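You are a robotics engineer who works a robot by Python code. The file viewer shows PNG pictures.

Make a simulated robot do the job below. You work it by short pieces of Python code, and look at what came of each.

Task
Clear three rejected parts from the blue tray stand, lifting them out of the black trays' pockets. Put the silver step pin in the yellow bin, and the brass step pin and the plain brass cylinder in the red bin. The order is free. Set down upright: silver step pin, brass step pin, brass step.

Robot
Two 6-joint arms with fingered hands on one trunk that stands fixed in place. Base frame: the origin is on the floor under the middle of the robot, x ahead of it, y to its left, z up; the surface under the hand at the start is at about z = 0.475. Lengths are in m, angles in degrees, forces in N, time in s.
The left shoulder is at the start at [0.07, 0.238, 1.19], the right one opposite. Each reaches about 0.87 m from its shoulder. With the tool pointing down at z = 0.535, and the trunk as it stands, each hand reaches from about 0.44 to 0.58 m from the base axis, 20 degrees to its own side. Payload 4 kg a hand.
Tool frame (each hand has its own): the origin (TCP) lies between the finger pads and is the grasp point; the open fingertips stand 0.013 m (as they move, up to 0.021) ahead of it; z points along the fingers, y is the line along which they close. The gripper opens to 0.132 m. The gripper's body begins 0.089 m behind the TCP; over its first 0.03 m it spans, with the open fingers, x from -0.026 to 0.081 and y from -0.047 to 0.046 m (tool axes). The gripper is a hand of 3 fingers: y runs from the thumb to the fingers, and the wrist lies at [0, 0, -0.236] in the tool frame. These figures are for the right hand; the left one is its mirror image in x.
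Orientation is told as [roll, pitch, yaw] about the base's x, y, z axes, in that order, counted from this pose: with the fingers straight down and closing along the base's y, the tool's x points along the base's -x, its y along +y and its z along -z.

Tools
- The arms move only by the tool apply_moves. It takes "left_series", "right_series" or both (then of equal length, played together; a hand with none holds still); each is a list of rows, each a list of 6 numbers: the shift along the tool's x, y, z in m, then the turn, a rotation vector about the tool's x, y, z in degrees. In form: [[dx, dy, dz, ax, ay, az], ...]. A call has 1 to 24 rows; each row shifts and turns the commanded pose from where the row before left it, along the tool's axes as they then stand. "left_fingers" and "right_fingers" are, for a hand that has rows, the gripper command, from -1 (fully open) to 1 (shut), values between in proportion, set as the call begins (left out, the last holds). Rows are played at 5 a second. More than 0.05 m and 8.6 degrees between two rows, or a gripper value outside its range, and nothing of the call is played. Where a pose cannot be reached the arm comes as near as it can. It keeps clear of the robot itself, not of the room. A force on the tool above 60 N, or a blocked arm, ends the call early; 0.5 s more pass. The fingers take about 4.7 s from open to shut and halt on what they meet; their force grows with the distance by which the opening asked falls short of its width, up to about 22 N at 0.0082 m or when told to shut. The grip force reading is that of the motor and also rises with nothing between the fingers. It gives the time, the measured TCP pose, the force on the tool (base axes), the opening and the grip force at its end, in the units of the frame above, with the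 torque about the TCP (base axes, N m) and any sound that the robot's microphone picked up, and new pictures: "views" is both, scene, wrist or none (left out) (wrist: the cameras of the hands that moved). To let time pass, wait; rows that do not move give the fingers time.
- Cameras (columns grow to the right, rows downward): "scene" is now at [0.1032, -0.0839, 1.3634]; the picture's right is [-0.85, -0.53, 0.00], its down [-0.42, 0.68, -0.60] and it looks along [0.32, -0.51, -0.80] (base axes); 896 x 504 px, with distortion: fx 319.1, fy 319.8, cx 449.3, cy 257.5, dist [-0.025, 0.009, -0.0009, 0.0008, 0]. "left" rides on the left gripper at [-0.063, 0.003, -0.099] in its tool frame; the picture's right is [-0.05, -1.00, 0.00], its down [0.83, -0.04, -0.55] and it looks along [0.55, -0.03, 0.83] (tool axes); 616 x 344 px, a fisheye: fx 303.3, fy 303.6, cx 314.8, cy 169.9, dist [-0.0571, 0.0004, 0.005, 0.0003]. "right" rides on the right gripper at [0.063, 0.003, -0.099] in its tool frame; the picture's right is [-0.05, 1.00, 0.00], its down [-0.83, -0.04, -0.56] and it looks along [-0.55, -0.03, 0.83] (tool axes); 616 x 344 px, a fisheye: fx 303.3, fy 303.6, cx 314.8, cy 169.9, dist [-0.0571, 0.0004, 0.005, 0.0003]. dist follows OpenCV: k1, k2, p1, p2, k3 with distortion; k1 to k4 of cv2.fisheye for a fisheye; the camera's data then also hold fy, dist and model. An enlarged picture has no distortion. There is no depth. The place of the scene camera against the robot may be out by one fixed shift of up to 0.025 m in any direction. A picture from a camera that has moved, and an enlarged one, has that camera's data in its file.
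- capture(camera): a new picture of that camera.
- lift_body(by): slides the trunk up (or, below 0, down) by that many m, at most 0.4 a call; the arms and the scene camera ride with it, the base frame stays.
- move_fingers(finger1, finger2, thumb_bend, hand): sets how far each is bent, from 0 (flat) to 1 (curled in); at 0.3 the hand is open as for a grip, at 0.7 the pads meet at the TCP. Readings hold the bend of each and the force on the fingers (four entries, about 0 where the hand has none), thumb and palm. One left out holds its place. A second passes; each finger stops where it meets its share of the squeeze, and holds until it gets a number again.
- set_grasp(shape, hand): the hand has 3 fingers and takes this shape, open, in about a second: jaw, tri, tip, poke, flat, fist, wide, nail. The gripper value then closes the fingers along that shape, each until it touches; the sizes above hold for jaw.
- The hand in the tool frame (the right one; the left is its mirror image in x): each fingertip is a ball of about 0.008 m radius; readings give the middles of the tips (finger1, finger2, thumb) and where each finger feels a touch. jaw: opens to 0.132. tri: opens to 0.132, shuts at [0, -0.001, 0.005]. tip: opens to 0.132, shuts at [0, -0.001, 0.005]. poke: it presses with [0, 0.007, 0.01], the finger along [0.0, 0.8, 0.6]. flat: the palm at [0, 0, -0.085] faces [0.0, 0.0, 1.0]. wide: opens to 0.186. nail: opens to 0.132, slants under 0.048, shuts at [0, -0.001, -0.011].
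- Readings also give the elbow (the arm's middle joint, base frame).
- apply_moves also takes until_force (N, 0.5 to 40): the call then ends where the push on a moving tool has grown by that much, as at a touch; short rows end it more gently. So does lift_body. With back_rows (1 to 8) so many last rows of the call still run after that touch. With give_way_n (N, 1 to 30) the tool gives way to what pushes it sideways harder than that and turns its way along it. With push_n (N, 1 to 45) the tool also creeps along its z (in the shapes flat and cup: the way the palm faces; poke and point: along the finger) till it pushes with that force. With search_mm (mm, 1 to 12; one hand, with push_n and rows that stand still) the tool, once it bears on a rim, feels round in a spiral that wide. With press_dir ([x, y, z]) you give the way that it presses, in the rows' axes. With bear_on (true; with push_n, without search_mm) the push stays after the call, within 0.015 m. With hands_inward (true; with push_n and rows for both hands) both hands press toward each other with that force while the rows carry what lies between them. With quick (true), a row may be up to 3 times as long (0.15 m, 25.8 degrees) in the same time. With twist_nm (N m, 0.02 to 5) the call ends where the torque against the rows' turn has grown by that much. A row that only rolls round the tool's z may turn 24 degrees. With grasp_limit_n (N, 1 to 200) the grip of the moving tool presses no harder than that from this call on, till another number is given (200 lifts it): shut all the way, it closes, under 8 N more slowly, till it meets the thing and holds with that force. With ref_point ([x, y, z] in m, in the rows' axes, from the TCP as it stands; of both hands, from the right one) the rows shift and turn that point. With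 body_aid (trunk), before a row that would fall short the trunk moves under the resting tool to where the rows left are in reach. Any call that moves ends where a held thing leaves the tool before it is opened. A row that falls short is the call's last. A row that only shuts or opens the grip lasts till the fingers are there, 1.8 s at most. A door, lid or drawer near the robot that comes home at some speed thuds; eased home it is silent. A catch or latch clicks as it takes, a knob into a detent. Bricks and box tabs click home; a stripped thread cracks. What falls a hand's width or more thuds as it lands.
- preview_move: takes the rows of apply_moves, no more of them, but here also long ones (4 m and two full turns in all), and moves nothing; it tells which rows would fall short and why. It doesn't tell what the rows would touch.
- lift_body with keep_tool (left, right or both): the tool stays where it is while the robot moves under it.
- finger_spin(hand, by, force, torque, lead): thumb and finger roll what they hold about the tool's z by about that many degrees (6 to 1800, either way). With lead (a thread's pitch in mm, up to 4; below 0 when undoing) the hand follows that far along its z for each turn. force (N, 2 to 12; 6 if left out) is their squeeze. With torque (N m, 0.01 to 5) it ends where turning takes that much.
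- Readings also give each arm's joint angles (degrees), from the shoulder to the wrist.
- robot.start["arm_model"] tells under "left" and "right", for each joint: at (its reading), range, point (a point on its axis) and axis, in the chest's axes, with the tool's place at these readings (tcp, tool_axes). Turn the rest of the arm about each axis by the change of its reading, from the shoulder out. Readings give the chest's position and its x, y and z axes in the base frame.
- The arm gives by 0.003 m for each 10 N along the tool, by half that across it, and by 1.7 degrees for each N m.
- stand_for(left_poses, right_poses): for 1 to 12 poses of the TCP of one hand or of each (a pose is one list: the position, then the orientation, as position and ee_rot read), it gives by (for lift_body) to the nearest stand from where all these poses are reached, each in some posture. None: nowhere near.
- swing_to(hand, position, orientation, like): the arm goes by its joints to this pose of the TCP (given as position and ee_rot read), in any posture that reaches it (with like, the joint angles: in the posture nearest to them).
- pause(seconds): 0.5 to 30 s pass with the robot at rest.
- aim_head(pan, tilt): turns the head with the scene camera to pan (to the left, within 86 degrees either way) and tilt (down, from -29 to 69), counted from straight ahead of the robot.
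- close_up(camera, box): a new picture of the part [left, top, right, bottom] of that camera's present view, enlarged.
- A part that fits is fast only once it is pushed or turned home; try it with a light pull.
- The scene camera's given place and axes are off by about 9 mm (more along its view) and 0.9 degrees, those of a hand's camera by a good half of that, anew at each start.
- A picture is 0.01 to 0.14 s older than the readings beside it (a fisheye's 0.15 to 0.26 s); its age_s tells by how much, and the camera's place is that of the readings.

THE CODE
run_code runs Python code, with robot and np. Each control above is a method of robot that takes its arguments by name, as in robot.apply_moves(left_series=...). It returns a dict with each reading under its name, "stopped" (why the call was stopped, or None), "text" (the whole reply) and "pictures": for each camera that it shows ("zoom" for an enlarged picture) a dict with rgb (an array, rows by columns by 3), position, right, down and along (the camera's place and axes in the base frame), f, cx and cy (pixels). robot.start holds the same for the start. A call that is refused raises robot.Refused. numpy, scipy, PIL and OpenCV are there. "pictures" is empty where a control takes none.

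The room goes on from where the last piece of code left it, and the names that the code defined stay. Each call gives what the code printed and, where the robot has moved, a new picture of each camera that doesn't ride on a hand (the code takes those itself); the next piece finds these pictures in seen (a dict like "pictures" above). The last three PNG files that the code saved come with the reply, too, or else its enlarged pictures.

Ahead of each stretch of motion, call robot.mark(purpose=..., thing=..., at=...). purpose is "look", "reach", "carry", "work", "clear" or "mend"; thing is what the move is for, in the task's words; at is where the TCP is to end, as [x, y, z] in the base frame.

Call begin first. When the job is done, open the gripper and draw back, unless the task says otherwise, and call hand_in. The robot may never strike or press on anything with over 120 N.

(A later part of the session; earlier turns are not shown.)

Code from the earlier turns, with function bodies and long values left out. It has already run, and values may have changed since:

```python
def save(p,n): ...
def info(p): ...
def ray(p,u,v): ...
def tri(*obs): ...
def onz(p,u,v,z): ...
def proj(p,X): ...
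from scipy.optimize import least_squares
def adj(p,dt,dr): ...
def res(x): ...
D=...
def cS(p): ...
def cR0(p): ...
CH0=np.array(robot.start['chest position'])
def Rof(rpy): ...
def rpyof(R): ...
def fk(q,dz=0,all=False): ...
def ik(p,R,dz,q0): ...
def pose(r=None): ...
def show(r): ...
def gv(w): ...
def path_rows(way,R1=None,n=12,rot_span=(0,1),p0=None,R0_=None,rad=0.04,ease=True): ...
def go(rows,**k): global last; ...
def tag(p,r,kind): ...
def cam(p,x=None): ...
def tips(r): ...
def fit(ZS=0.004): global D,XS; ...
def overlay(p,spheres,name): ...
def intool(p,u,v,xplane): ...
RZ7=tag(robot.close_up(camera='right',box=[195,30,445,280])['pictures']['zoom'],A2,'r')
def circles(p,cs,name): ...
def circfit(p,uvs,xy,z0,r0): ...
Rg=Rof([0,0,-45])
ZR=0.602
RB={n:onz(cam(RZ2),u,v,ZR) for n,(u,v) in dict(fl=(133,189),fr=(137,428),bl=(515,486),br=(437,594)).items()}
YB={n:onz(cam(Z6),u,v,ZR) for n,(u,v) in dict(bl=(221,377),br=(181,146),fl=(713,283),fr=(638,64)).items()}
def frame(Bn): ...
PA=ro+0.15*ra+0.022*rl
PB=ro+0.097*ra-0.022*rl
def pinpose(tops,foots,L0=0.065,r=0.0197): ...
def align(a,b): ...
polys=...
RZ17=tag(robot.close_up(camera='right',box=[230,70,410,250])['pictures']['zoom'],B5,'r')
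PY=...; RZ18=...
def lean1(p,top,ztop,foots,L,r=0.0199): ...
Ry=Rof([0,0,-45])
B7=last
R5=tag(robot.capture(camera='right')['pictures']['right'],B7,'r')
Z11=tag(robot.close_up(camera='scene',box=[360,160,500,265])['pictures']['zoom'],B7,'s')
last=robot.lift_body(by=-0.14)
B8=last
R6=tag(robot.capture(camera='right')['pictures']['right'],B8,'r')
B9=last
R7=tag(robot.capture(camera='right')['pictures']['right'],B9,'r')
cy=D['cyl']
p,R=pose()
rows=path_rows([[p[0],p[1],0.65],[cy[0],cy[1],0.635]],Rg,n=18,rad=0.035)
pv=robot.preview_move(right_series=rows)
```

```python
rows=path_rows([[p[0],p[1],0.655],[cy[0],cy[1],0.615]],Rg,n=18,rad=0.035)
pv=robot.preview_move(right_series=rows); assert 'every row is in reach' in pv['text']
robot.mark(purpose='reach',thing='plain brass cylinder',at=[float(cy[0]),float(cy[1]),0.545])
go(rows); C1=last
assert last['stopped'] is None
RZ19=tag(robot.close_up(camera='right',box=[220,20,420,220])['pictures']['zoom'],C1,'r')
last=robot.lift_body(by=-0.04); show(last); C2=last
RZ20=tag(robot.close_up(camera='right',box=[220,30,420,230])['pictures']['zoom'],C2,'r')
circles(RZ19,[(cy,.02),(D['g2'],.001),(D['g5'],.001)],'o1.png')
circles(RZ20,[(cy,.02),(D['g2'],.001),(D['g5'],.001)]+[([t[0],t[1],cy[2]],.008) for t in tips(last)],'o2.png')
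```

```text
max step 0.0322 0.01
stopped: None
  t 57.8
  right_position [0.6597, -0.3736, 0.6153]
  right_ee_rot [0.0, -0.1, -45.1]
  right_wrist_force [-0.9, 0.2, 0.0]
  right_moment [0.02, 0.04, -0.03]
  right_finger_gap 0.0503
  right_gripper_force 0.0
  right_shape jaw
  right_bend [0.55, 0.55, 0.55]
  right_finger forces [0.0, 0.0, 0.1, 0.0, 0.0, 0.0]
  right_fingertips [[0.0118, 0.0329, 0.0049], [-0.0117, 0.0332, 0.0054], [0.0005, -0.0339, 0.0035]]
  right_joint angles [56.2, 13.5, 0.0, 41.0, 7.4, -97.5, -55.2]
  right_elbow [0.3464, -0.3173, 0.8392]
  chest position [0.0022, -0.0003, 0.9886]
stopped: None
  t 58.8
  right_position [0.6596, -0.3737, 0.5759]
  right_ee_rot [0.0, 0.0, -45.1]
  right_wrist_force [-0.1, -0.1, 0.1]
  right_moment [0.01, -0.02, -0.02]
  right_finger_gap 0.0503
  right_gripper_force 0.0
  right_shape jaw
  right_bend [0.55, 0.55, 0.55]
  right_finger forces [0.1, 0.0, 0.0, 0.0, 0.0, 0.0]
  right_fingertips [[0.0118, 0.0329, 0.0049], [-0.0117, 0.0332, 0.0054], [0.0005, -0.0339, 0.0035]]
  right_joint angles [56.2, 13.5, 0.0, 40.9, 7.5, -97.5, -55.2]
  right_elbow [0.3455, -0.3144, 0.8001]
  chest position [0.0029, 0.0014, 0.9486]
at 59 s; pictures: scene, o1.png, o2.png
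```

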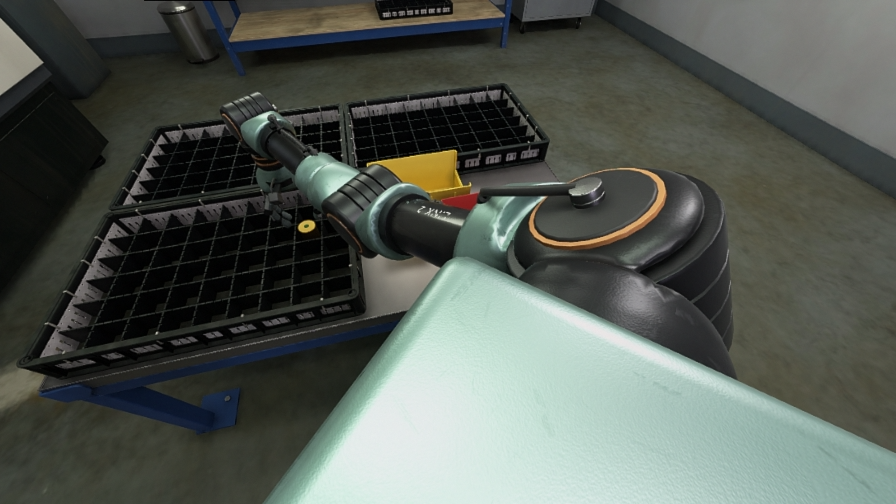

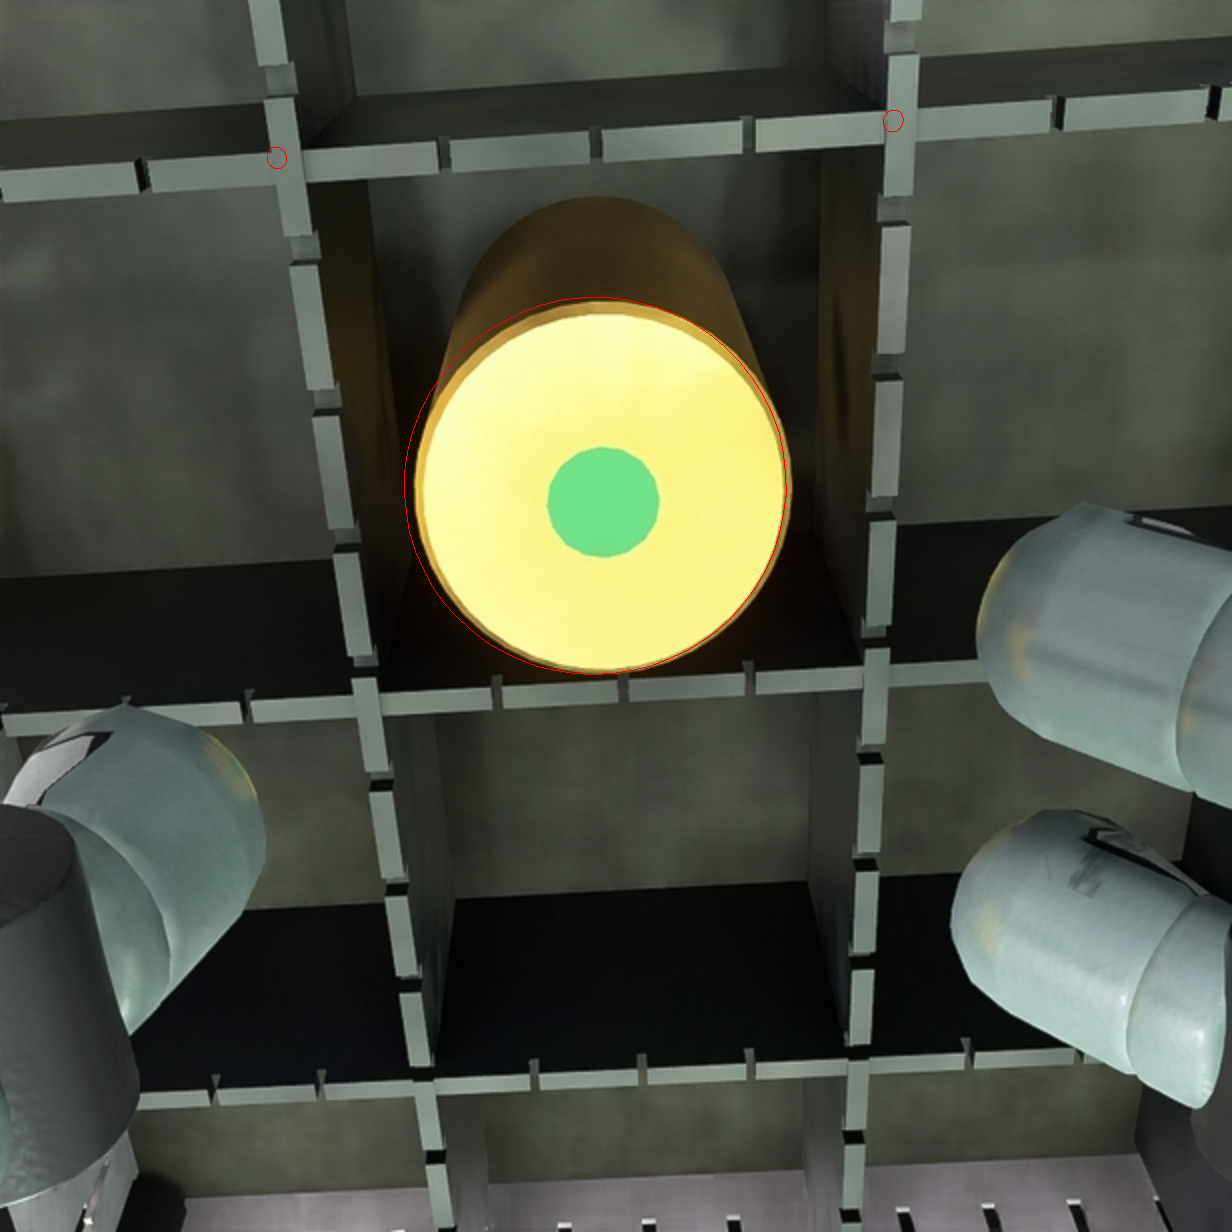

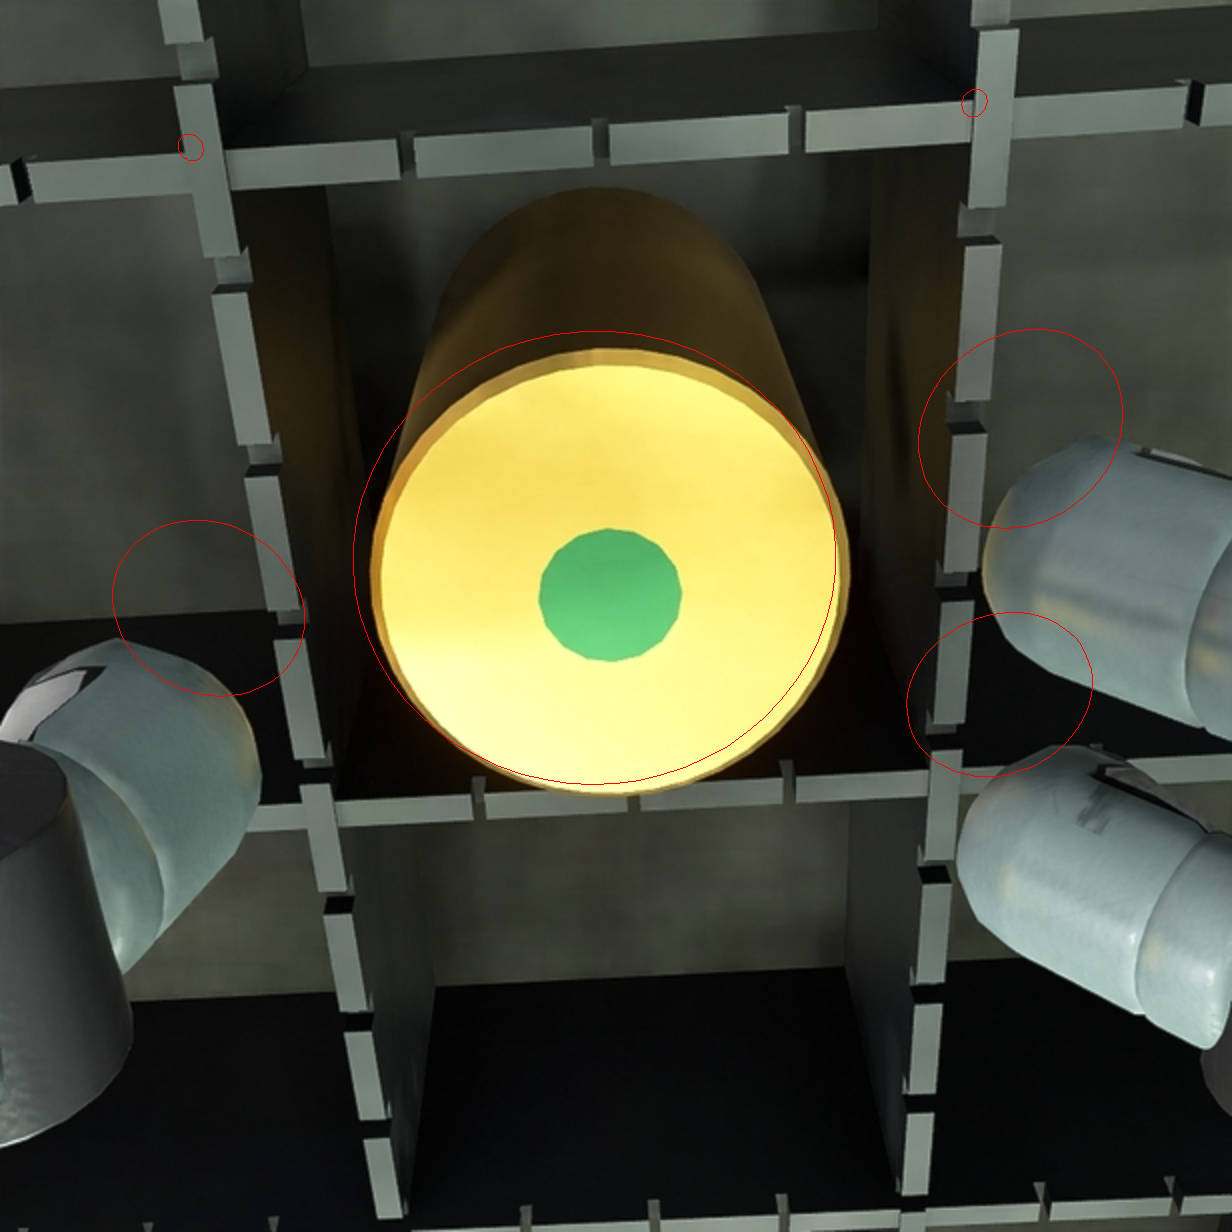

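```python
c2=onz(cam(RZ20),305,297.5,0.548); p,R=pose(); print(c2,R.T@(c2-p))
print('divider z from pitch',[ (z,np.linalg.norm(onz(cam(RZ20),104,85,z)-onz(cam(RZ20),496,60,z)).round(4)) for z in (.530,.532,.534)], np.linalg.norm(D['g2']-D['g5']))
tg=c2-0.0007*Rg[:,1]
rows=path_rows([[tg[0],tg[1],0.565],[tg[0],tg[1],0.5455]],Rg,n=9,rad=0.004)
pv=robot.preview_move(right_series=rows); print(pv['text']); assert 'every row is in reach' in pv['text']
go(rows,until_force=3); C3=last
RZ21=tag(robot.close_up(camera='right',box=[190,50,450,270])['pictures']['zoom'],C3,'r')
circles(RZ21,[(c2,.02)],'o1.png'); p,R=pose(); print(R.T@(c2-p))
```

```text
[ 0.6596 -0.3738  0.548 ] [-0.0001 -0.0001  0.0279]
divider z from pitch [(0.53, np.float64(0.0643)), (0.532, np.float64(0.0634)), (0.534, np.float64(0.0626))] 0.06295630263786124
max step 0.005 0.02
every row is in reach
right fingertips at the last pose, as now bent (base frame): [[0.673, -0.343, 0.539], [0.69, -0.36, 0.539], [0.634, -0.399, 0.54]]
stopped: None
  t 60.9
  right_position [0.6589, -0.3745, 0.5448]
  right_ee_rot [0.0, -0.1, -45.1]
  right_wrist_force [0.2, -0.9, 1.0]
  right_moment [0.01, 0.01, -0.01]
  right_finger_gap 0.0503
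  right_gripper_force 0.1
  right_shape jaw
  right_bend [0.55, 0.55, 0.55]
  right_finger forces [0.1, 0.1, 0.0, 0.1, 0.0, 0.0]
  right_fingertips [[0.0118, 0.0329, 0.0049], [-0.0117, 0.0332, 0.0054], [0.0005, -0.0339, 0.0035]]
  right_joint angles [56.0, 13.2, 0.0, 35.7, 7.2, -92.1, -55.6]
  right_elbow [0.3457, -0.3134, 0.7977]
  chest position [0.003, 0.0013, 0.9486]
[-0.      0.001  -0.0032]
at 61 s; pictures: scene, o1.png
```

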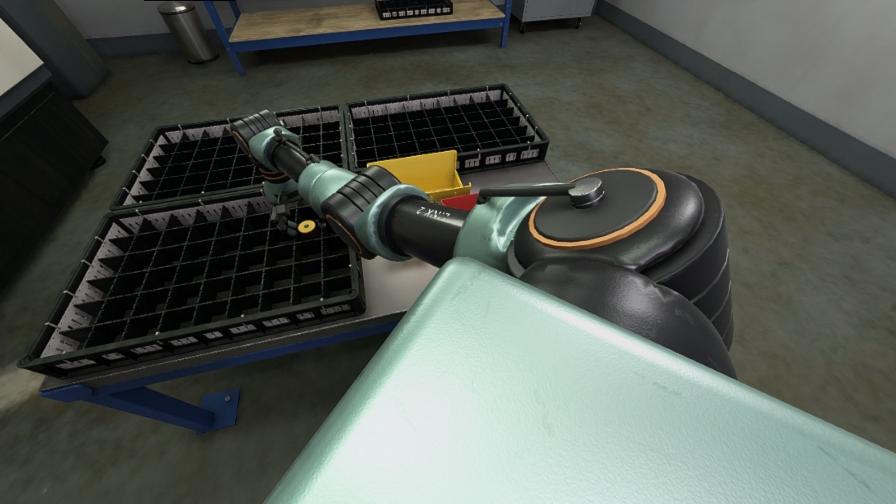

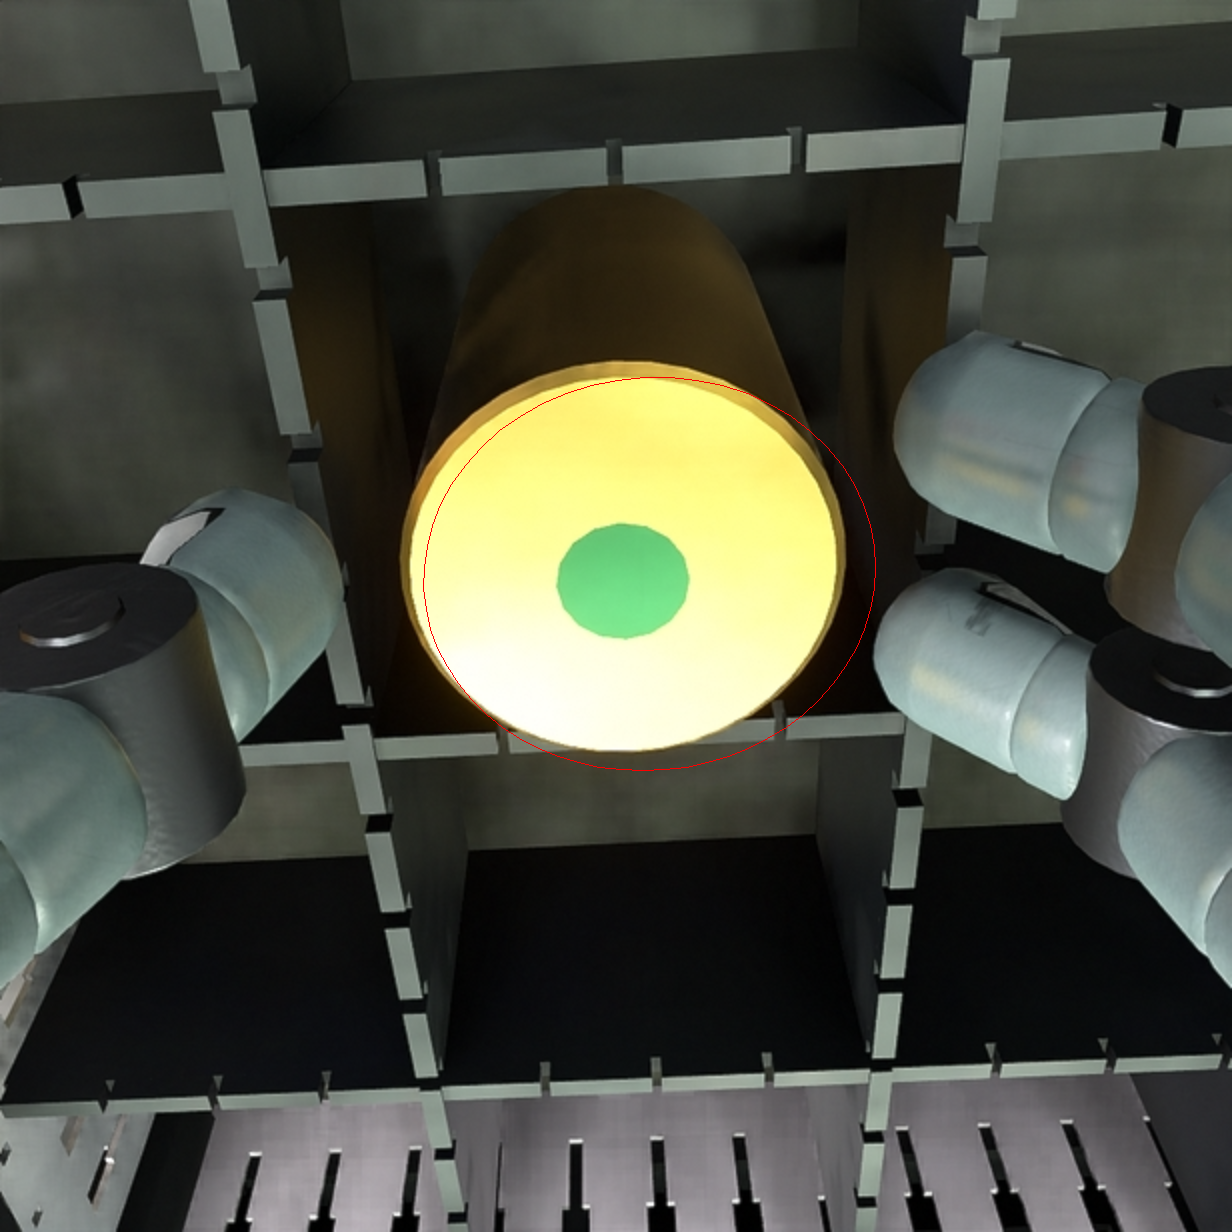

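```python
for z in (.529,.530,.531,.532,.533): print(z,np.linalg.norm(onz(cam(RZ21),123,95,z)-onz(cam(RZ21),491,70,z)).round(4))
for z in (.545,.546,.547,.548): print(z,np.linalg.norm(onz(cam(RZ21),200.5,282,z-.001)-onz(cam(RZ21),423,275,z-.001)).round(4),R.T@(onz(cam(RZ21),311.3,291,z)-p))
print('brass grasp: dividers',[(z,np.linalg.norm(onz(cam(RZ17),107,467,z)-onz(cam(RZ17),535,452,z)).round(4)) for z in (.530,.532)])
```

```text
0.529 0.0644
0.53 0.0638
0.531 0.0632
0.532 0.0627
0.533 0.0621
0.545 0.0405 [-0.0005 -0.0012 -0.0002]
0.546 0.0401 [ 0.0001 -0.0012 -0.0012]
0.547 0.0397 [ 0.0007 -0.0012 -0.0022]
0.548 0.0393 [ 0.0012 -0.0013 -0.0032]
brass grasp: dividers [(0.53, np.float64(0.0636)), (0.532, np.float64(0.0624))]
at 61 s; pictures: none, as the robot has not moved
```

```python
go([[0,-0.002,0,0,0,0],[0,0,0.0007,0,0,0]]+[[0,0,0,0,0,0]]*8,right_fingers=1); C4=last
RZ22=tag(robot.close_up(camera='right',box=[190,50,450,270])['pictures']['zoom'],C4,'r'); save(RZ22,'rz22.png')
ff=last['right_finger forces']
if min(ff[0],ff[1],ff[4])>5:
    robot.mark(purpose='carry',thing='plain brass cylinder',at=[float(PB[0]),float(PB[1]),0.543])
    p,R=pose(); go(path_rows([p+[0,0,0.03]],R,n=5)); C5=last
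    RZ23=tag(robot.close_up(camera='right',box=[190,50,450,270])['pictures']['zoom'],C5,'r'); save(RZ23,'rz23.png')
    Z12=tag(robot.close_up(camera='scene',box=[260,190,350,255])['pictures']['zoom'],C5,'s'); save(Z12,'z12.png')
```

```text
stopped: None
  t 63.0
  right_position [0.657, -0.3753, 0.5435]
  right_ee_rot [0.1, -0.1, -45.1]
  right_wrist_force [1.8, -0.3, -0.3]
  right_mean force [0.95, -0.18, 0.19]
  right_moment [0.01, -0.04, 0.0]
  right_finger_gap 0.0331
  right_gripper_force 22.1
  right_shape jaw
  right_bend [0.6, 0.6, 0.61]
  right_finger forces [10.9, 10.2, 0.0, 0.0, 19.7, 0.0]
  right_fingertips [[0.0121, 0.0255, 0.0046], [-0.0121, 0.0234, 0.0054], [-0.0002, -0.0233, 0.0032]]
  right_touch [[0.01, 0.0205, 0.0055], [-0.0084, 0.0203, 0.0051], [0.0014, -0.0169, 0.0035]]
  right_joint angles [55.7, 13.4, 0.0, 36.0, 7.5, -92.1, -55.7]
  right_elbow [0.3433, -0.3121, 0.7995]
  chest position [0.0032, 0.0013, 0.9486]
max step 0.0089 0.0
stopped: None
  t 64.6
  right_position [0.6589, -0.375, 0.5716]
  right_ee_rot [0.0, 0.0, -45.1]
  right_wrist_force [0.5, -0.1, -6.8]
  right_moment [-0.01, 0.0, -0.03]
  right_finger_gap 0.0328
  right_gripper_force 22.5
  right_shape jaw
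  right_bend [0.6, 0.6, 0.61]
  right_finger forces [10.5, 9.8, 0.0, 0.0, 19.6, 0.0]
  right_fingertips [[0.0121, 0.0255, 0.0046], [-0.0121, 0.0234, 0.0054], [-0.0002, -0.0233, 0.0032]]
  right_touch [[0.01, 0.0204, 0.005], [-0.0095, 0.0198, 0.0051], [0.0008, -0.0178, 0.0046]]
  right_joint angles [55.8, 13.7, 0.0, 41.4, 7.6, -97.6, -55.2]
  right_elbow [0.3466, -0.3149, 0.799]
  chest position [0.0043, -0.0006, 0.9499]
at 65 s; pictures: scene, rz22.png, rz23.png, z12.png
```

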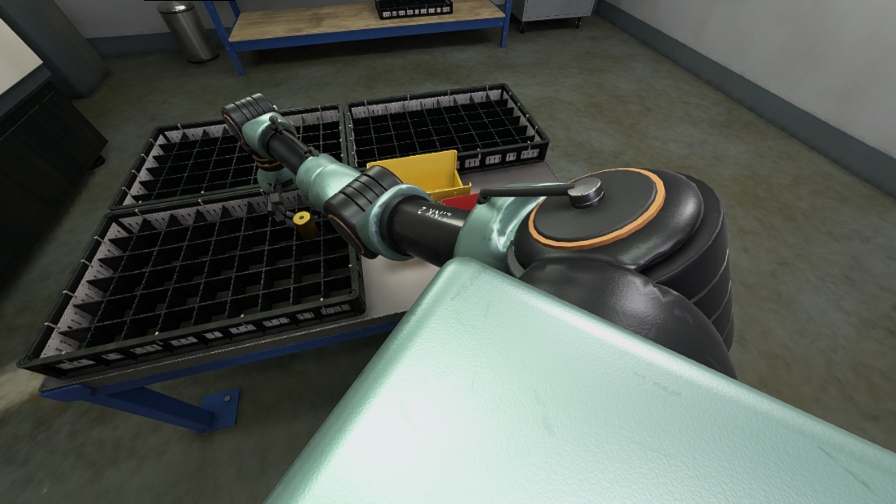

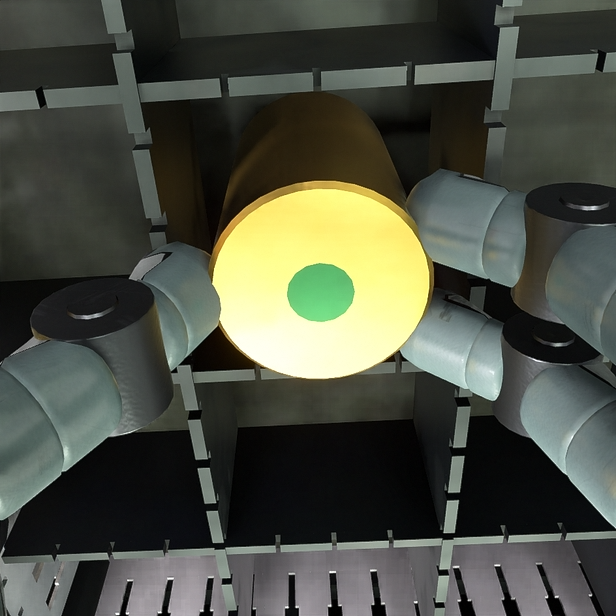

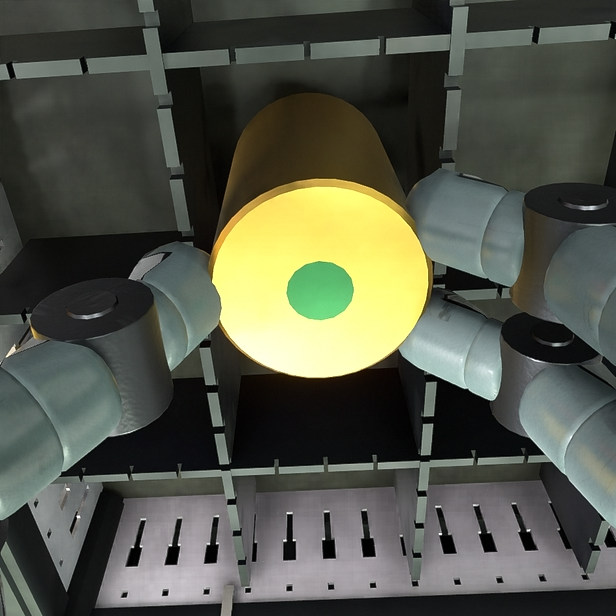

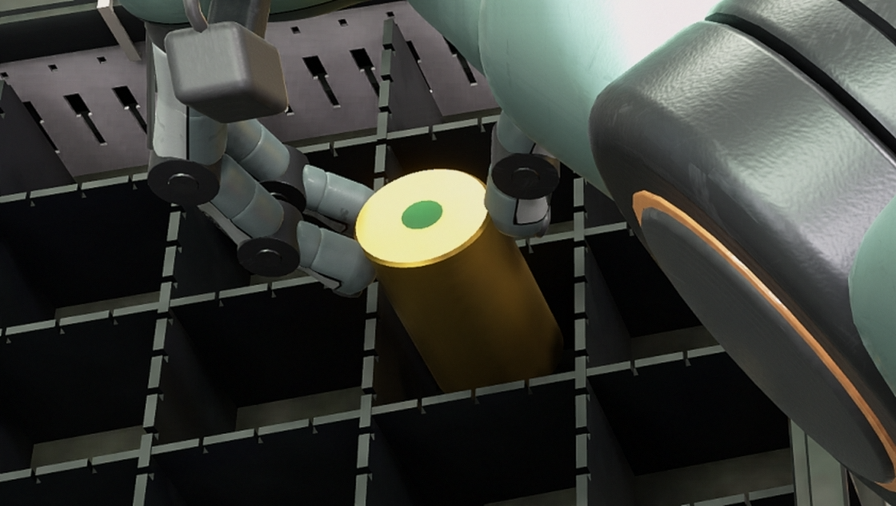

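```python
last=robot.lift_body(by=0.265); show(last); C6=last
RZ24=tag(robot.close_up(camera='right',box=[190,50,450,270])['pictures']['zoom'],C6,'r'); save(RZ24,'rz24.png')
def green(p):
    im=np.array(p['rgb']).astype(int); m=(im[...,1]>im[...,0]+50)&(im[...,1]>im[...,2]+35); v,u=np.nonzero(m); return u.mean().round(1),v.mean().round(1),m.sum()
print([green(x) for x in (RZ21,RZ22,RZ23,RZ24)])
Rb=Rof([0,0,-44.5]); tB=PB-0.001*Rb[:,1]; tB[2]=0.69
rows=path_rows([tB],Rb,n=20)
pv=robot.preview_move(right_series=rows); print(pv['text'])
q=np.array(last['right_joint angles'])
for X in path_rows.pos[::2]:
    q,e,er=ik(X,Rb,last['chest position'][2]-CH0[2],q); print(X,np.round(q),round(e,4))
```

```text
stopped: None
  t 68.4
  right_position [0.6589, -0.3762, 0.8365]
  right_ee_rot [-0.1, 0.0, -45.1]
  right_wrist_force [0.3, 0.4, -6.6]
  right_moment [-0.02, -0.01, 0.02]
  right_finger_gap 0.0328
  right_gripper_force 22.0
  right_shape jaw
  right_bend [0.6, 0.6, 0.61]
  right_finger forces [10.5, 9.8, 0.0, 0.1, 19.6, 0.1]
  right_fingertips [[0.0121, 0.0255, 0.0046], [-0.0121, 0.0234, 0.0054], [-0.0002, -0.0233, 0.0032]]
  right_touch [[0.0103, 0.0198, 0.0045], [-0.0088, 0.0198, 0.0046], [0.001, -0.0184, 0.0032]]
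  right_joint angles [55.7, 13.7, 0.0, 41.7, 7.6, -97.7, -55.2]
  right_elbow [0.343, -0.3161, 1.0618]
  chest position [0.0043, -0.0016, 1.2131]
[(np.float64(311.1), np.float64(290.1), np.int64(2973)), (np.float64(320.3), np.float64(292.2), np.int64(3044)), (np.float64(319.7), np.float64(290.4), np.int64(3046)), (np.float64(319.7), np.float64(290.4), np.int64(2935))]
max step 0.0339 0.05
every row is in reach
right fingertips at the last pose, as now bent (base frame): [[0.3, -0.571, 0.686], [0.316, -0.588, 0.686], [0.275, -0.614, 0.687]]
[ 0.6589 -0.3762  0.8365] [ 57.  14.   0.  39.   8. -96. -56.] 0.0
[ 0.6486 -0.3824  0.8324] [ 54.  15.   0.  44.   9. -98. -56.] 0.0
[ 0.6206 -0.3992  0.8213] [  46.   18.    0.   54.   13. -101.  -56.] 0.0
[ 0.5794 -0.4239  0.8049] [  37.   23.    0.   65.   19. -103.  -55.] 0.0
[ 0.5293 -0.4539  0.7849] [  26.   30.    0.   75.   27. -103.  -53.] 0.0
[ 0.4748 -0.4866  0.7632] [ 14.  39.   0.  82.  38. -98. -51.] 0.0
[ 0.4203 -0.5193  0.7416] [  2.  49.   0.  86.  49. -89. -49.] 0.0
[ 0.3702 -0.5493  0.7216] [-11.  59.   0.  87.  59. -77. -48.] 0.0
[ 0.329  -0.5741  0.7052] [-23.  66.   0.  87.  67. -66. -49.] 0.0
[ 0.301  -0.5908  0.6941] [-31.  70.   0.  85.  73. -58. -51.] 0.0
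[ 0.2907 -0.597   0.69  ] [-33.  72.   0.  85.  75. -55. -52.] 0.0
at 68 s; pictures: scene, rz24.png
```

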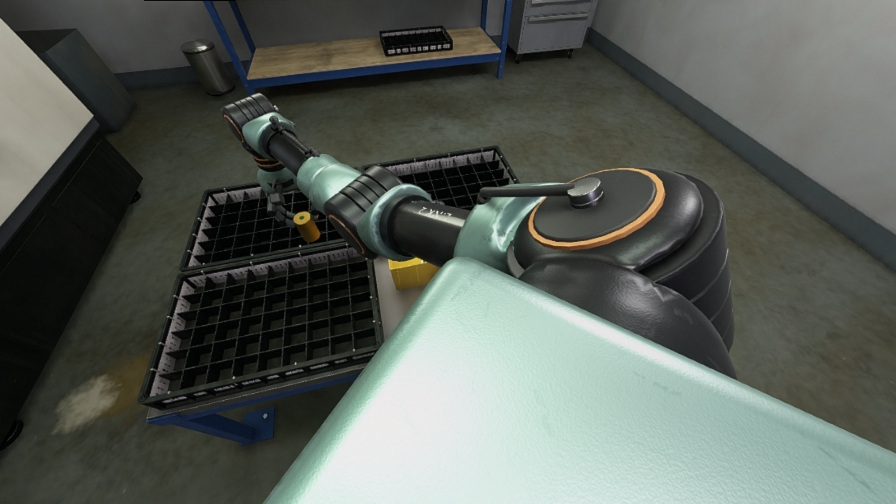

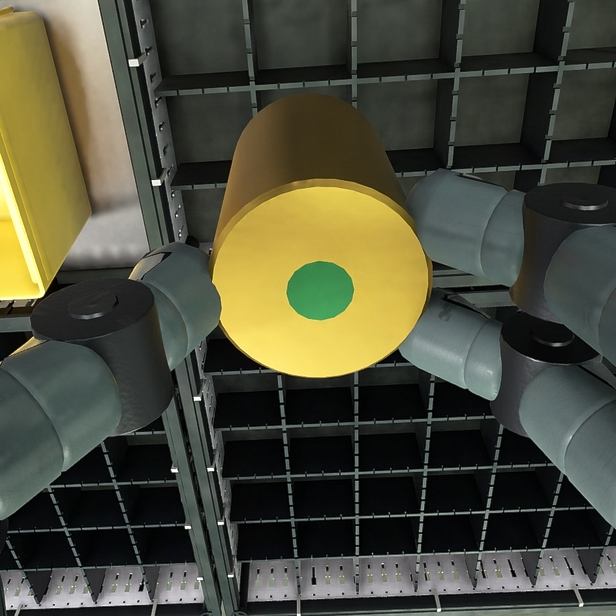

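```python
go(rows); C7=last
R8=tag(robot.capture(camera='right')['pictures']['right'],C7,'r')
p,R=pose()
def ring(X,r): return [np.array(X)+r*np.array([np.cos(t),np.sin(t),0]) for t in np.linspace(0,2*np.pi,16,endpoint=False)]
foot=[np.array([p[0],p[1],ZR])+R@np.array([x,y,0]) for x,y in[(-.028,-.072),(.028,-.072),(.028,.07),(-.028,.07)]]
polys(R8,[[RB[k] for k in('bl','br','fr','fl')],ring([p[0],p[1],.48],.02),ring([PA[0],PA[1],.544],.012),foot],'o1.png')
RZ25=tag(robot.close_up(camera='right',box=[190,50,450,270])['pictures']['zoom'],C7,'r'); save(RZ25,'rz25.png'); print(green(RZ25))
```

```text
stopped: None
  t 72.7
  right_position [0.2905, -0.5976, 0.6899]
  right_ee_rot [0.0, -0.3, -44.6]
  right_wrist_force [1.1, 0.2, -6.6]
  right_moment [0.01, 0.01, 0.0]
  right_finger_gap 0.0319
  right_gripper_force 21.6
  right_shape jaw
  right_bend [0.6, 0.6, 0.61]
  right_finger forces [10.8, 9.7, 0.0, 0.0, 19.9, 0.0]
  right_fingertips [[0.0121, 0.0255, 0.0046], [-0.0121, 0.0234, 0.0054], [-0.0002, -0.0233, 0.0032]]
  right_touch [[0.0104, 0.0203, 0.005], [-0.0091, 0.02, 0.0046], [0.0008, -0.0182, 0.0046]]
  right_joint angles [-35.5, 73.5, 0.0, 86.1, 76.0, -53.1, -49.9]
  right_elbow [0.0402, -0.5439, 1.123]
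  chest position [0.0031, -0.0027, 1.2129]
(np.float64(319.7), np.float64(290.2), np.int64(2911))
at 73 s; pictures: scene, o1.png, rz25.png
```

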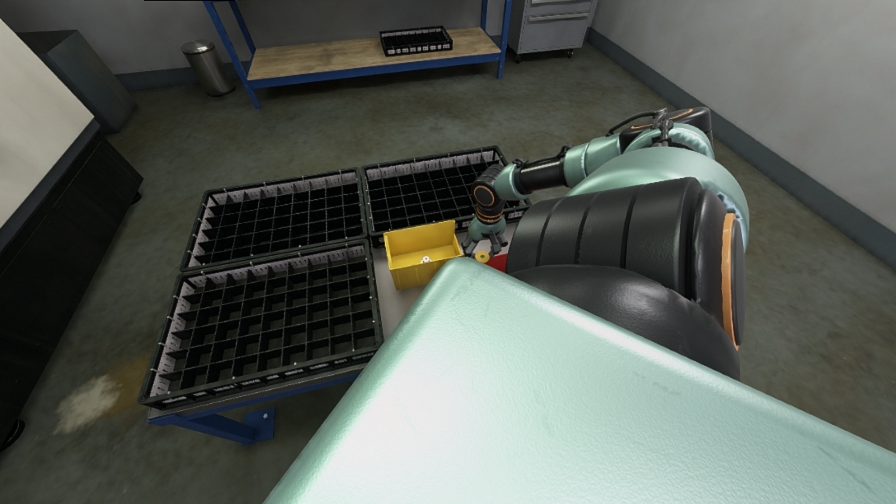

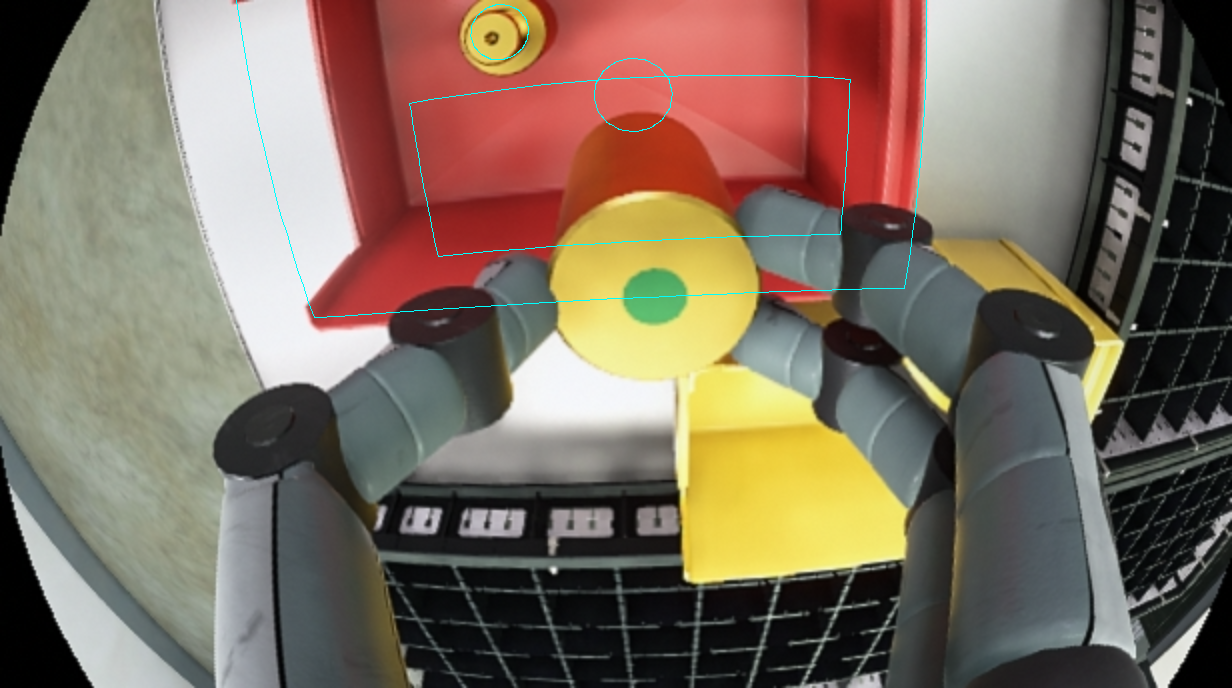

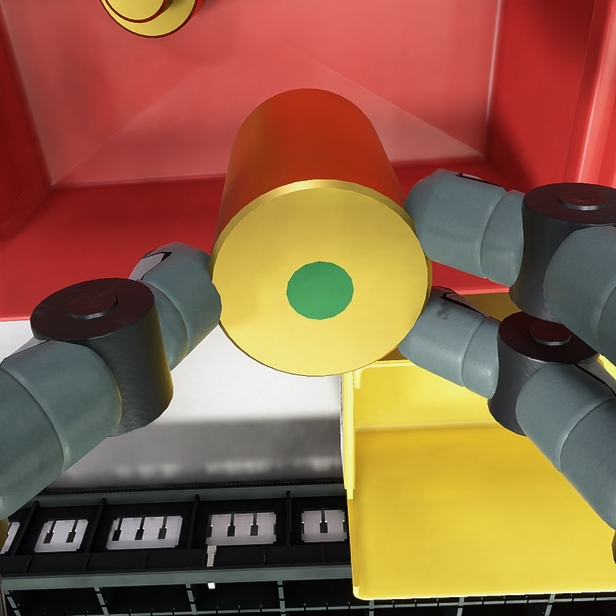

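```python
lean1(RZ21,(311.3,291),0.5463,[(309,92),(254,107),(363,115)],0.065)
T,a=lean1(RZ25,(319.7,291),p[2]+0.002,[(305,89),(254,108),(361,110)],0.065)
Rb2=align(a,np.array([0,0,-1.]))@R; print(rpyof(Rb2))
assert np.degrees(np.arccos(-a[2]))<3.5
rows=path_rows([[tB[0],tB[1],0.558]],Rb2,n=10)
pv=robot.preview_move(right_series=rows); assert 'every row is in reach' in pv['text']
go(rows)
assert last['stopped'] is None
p,R=pose()
go(path_rows([[p[0],p[1],0.534]],R,n=12,ease=False),until_force=4.5); C8=last
R9=tag(robot.capture(camera='right')['pictures']['right'],C8,'r'); polys(R9,[],'o1.png')
```

```text
axis [-0.007   0.0085 -0.9999] [-1.8  1.2  1.2] lean 0.6284722309862133
axis [-0.0236  0.0017 -0.9997] [-0.9  0.6  0.5] lean 1.3584214857780688
[  0.8831  -1.3323 -44.6126]
max step 0.0195 0.2
stopped: None
  t 75.2
  right_position [0.2899, -0.5954, 0.5574]
  right_ee_rot [0.9, -1.0, -44.6]
  right_wrist_force [-0.2, 0.0, -7.9]
  right_moment [-0.03, 0.03, 0.0]
  right_finger_gap 0.0319
  right_gripper_force 22.1
  right_shape jaw
  right_bend [0.6, 0.6, 0.61]
  right_finger forces [10.8, 9.7, 0.1, 0.0, 19.8, 0.1]
  right_fingertips [[0.0121, 0.0255, 0.0046], [-0.0121, 0.0234, 0.0054], [-0.0002, -0.0233, 0.0032]]
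  right_touch [[0.0111, 0.0199, 0.0049], [-0.0096, 0.0189, 0.005], [0.0007, -0.0179, 0.0043]]
  right_joint angles [-9.0, 43.3, 0.0, 56.5, 53.5, -56.9, -72.1]
  right_elbow [0.0636, -0.4579, 0.9778]
  chest position [0.0031, -0.0024, 1.213]
max step 0.002 0.0
stopped: stopped in row 11 (right hand): the force on the tool changed by as much as was asked; the commanded pose now lies on the row's line, as far along as the tool got
  t 77.8
  right_position [0.2906, -0.5964, 0.5439]
  right_ee_rot [0.8, -1.0, -44.6]
  right_wrist_force [0.2, 0.1, -4.6]
  right_moment [-0.01, 0.06, -0.02]
  right_finger_gap 0.032
  right_gripper_force 22.1
  right_shape jaw
  right_bend [0.6, 0.61, 0.61]
  right_finger forces [10.5, 10.5, 0.0, 0.0, 20.4, 0.0]
  right_fingertips [[0.0121, 0.0255, 0.0046], [-0.0121, 0.0234, 0.0054], [0.0005, -0.0239, 0.004]]
  right_touch [[0.0104, 0.02, 0.0055], [-0.0089, 0.0188, 0.0061], [0.0009, -0.0173, 0.0038]]
  right_joint angles [-5.7, 41.2, 0.0, 51.0, 52.2, -55.5, -75.4]
  right_elbow [0.0768, -0.4492, 0.9698]
  chest position [0.0019, -0.0017, 1.2131]
at 78 s; pictures: scene, o1.png
```

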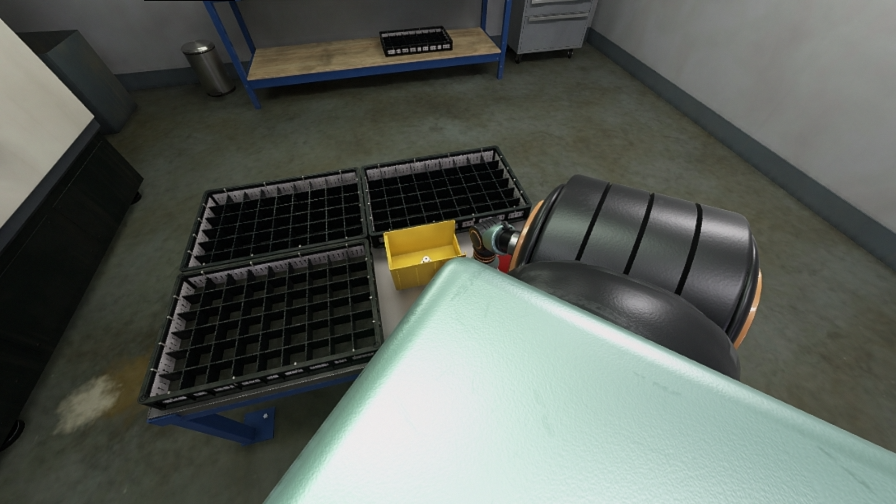

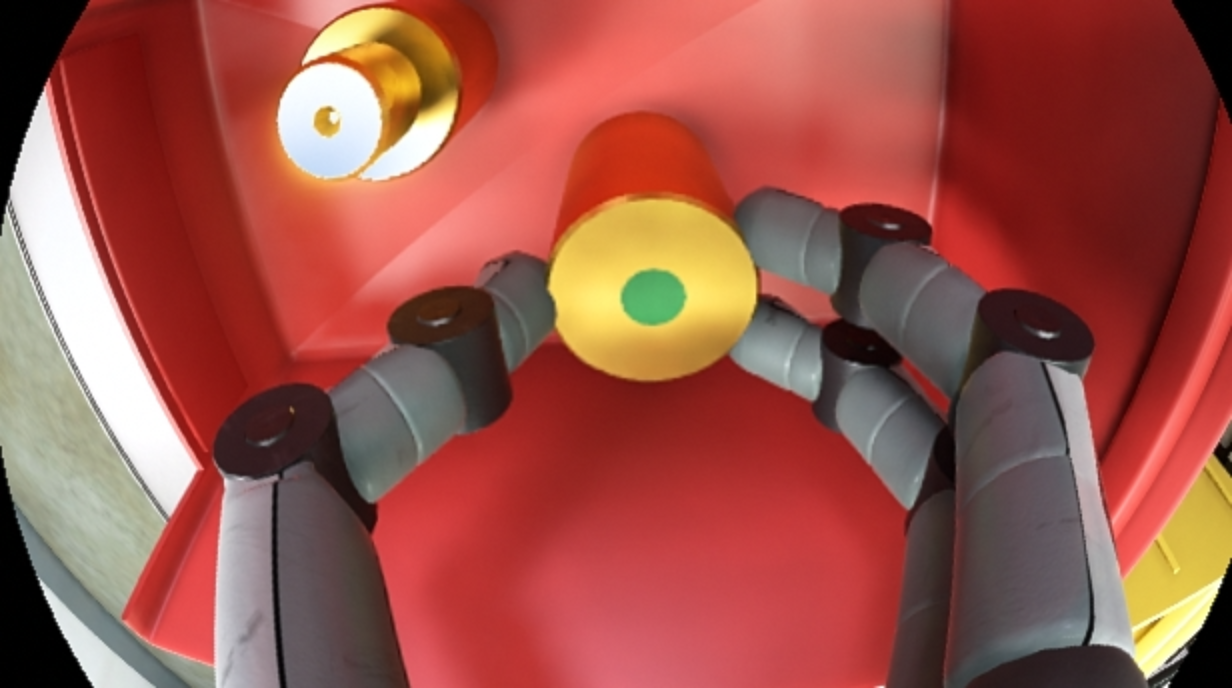

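```python
robot.mark(purpose='clear',thing='plain brass cylinder',at=[0.32,-0.50,0.73])
go([[0,0,0.001,0,0,0]]+[[0,0,0,0,0,0]]*5,right_fingers=gv(0.054)); C9=last
R10=tag(robot.capture(camera='right')['pictures']['right'],C9,'r'); polys(R10,[],'o1.png')
p,R=pose()
rows1=path_rows([[p[0],p[1],0.64]],R,n=7)
rows2=path_rows([[0.32,-0.50,0.735]],Rb,n=12,p0=np.array([p[0],p[1],0.64]),R0_=R)
print(robot.preview_move(right_series=rows1+rows2)['text'])
```

```text
stopped: None
  t 80.0
  right_position [0.2908, -0.5965, 0.5432]
  right_ee_rot [1.1, -0.9, -44.7]
  right_wrist_force [-0.1, -0.4, 0.6]
  right_mean force [0.21, -0.03, -0.03]
  right_moment [0.03, 0.01, 0.03]
  right_finger_gap 0.0536
  right_gripper_force 0.1
  right_shape jaw
  right_bend [0.54, 0.54, 0.54]
  right_finger forces [0.0, 0.1, 0.0, 0.0, 0.0, 0.1]
  right_fingertips [[0.0119, 0.0356, 0.0047], [-0.0116, 0.0348, 0.0053], [0.0002, -0.036, 0.0032]]
  right_joint angles [-5.3, 41.0, 0.0, 50.3, 52.3, -55.3, -75.9]
  right_elbow [0.0745, -0.4485, 0.9712]
  chest position [0.0029, 0.0002, 1.2123]
max step 0.0206 0.0
max step 0.0172 0.18
every row is in reach
right fingertips at the last pose, as now bent (base frame): [[0.336, -0.465, 0.729], [0.353, -0.482, 0.729], [0.295, -0.524, 0.731]]
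at 80 s; pictures: scene, o1.png
```

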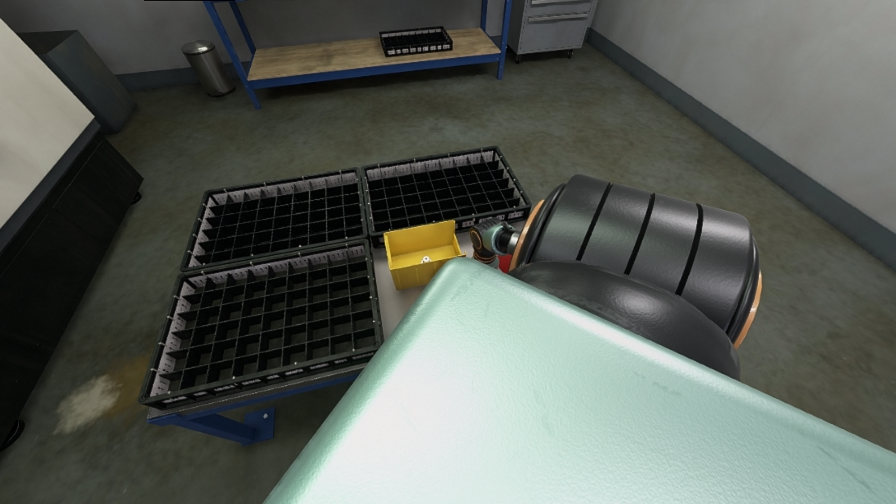

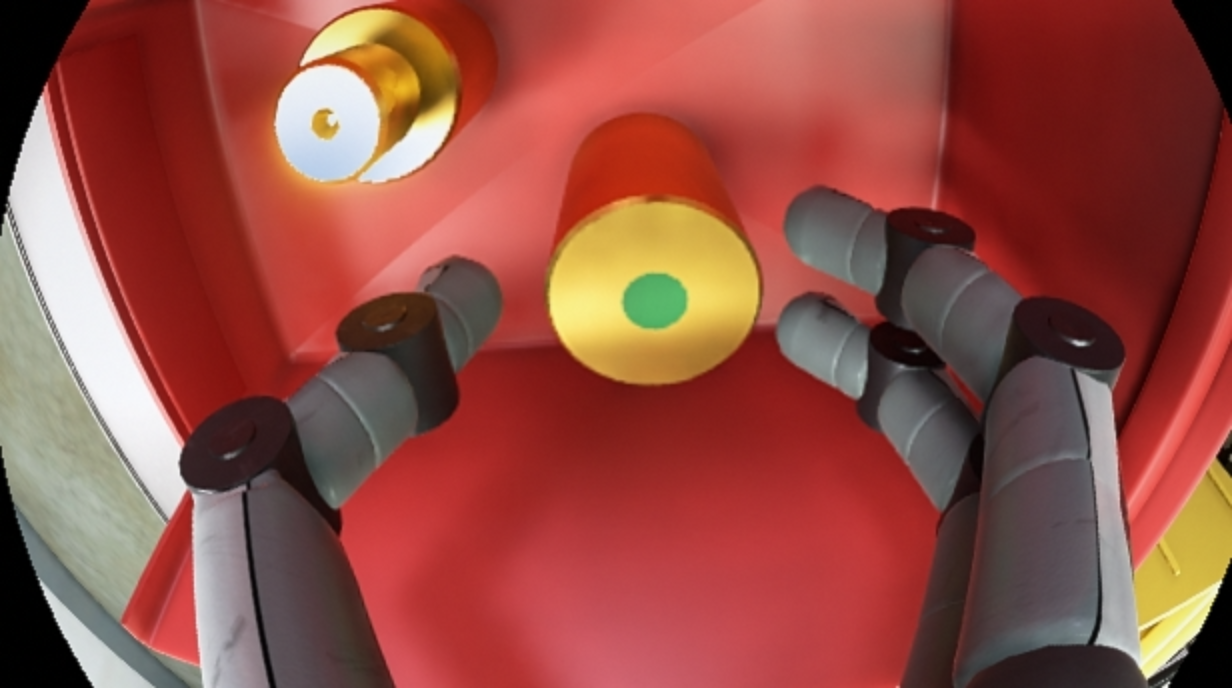

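```python
go(rows1); assert last['stopped'] is None
go(rows2,right_fingers=-1); E=last
R11=tag(robot.capture(camera='right')['pictures']['right'],E,'r')
polys(R11,[[RB[k] for k in('bl','br','fr','fl')],[YB[k] for k in('bl','br','fr','fl')]],'o1.png')
Z13=tag(robot.close_up(camera='scene',box=[130,135,540,425])['pictures']['zoom'],E,'s'); save(Z13,'z13.png')
Z14=tag(robot.close_up(camera='scene',box=[370,210,480,295])['pictures']['zoom'],E,'s'); save(Z14,'z14.png')
```

```text
stopped: None
  t 81.6
  right_position [0.291, -0.5938, 0.6386]
  right_ee_rot [1.0, -1.0, -44.7]
  right_wrist_force [0.0, 0.2, -0.2]
  right_moment [0.0, 0.01, 0.01]
  right_finger_gap 0.0537
  right_gripper_force 0.1
  right_shape jaw
  right_bend [0.54, 0.54, 0.54]
  right_finger forces [0.1, 0.0, 0.1, 0.1, 0.0, 0.1]
  right_fingertips [[0.0119, 0.0356, 0.0047], [-0.0116, 0.0348, 0.0053], [0.0002, -0.036, 0.0032]]
  right_joint angles [-23.7, 58.2, 0.0, 77.3, 63.9, -58.7, -57.9]
  right_elbow [0.0298, -0.5088, 1.0482]
  chest position [0.0026, 0.0001, 1.2123]
stopped: None
  t 84.3
  right_position [0.3207, -0.4982, 0.7352]
  right_ee_rot [-0.2, -0.5, -44.4]
  right_wrist_force [0.3, -0.1, -0.6]
  right_moment [0.01, 0.02, 0.01]
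  right_finger_gap 0.1313
  right_gripper_force 0.0
  right_shape jaw
  right_bend [0.3, 0.3, 0.3]
  right_finger forces [0.0, 0.0, 0.0, 0.0, 0.0, 0.0]
  right_fingertips [[0.0115, 0.0742, 0.0045], [-0.0118, 0.074, 0.0046], [-0.0005, -0.0752, 0.0038]]
  right_joint angles [-35.9, 79.1, 0.0, 106.0, 68.1, -58.4, -26.7]
  right_elbow [0.0588, -0.5527, 1.1467]
  chest position [0.003, 0.0002, 1.2123]
at 84 s; pictures: scene, o1.png, z13.png, z14.png
```

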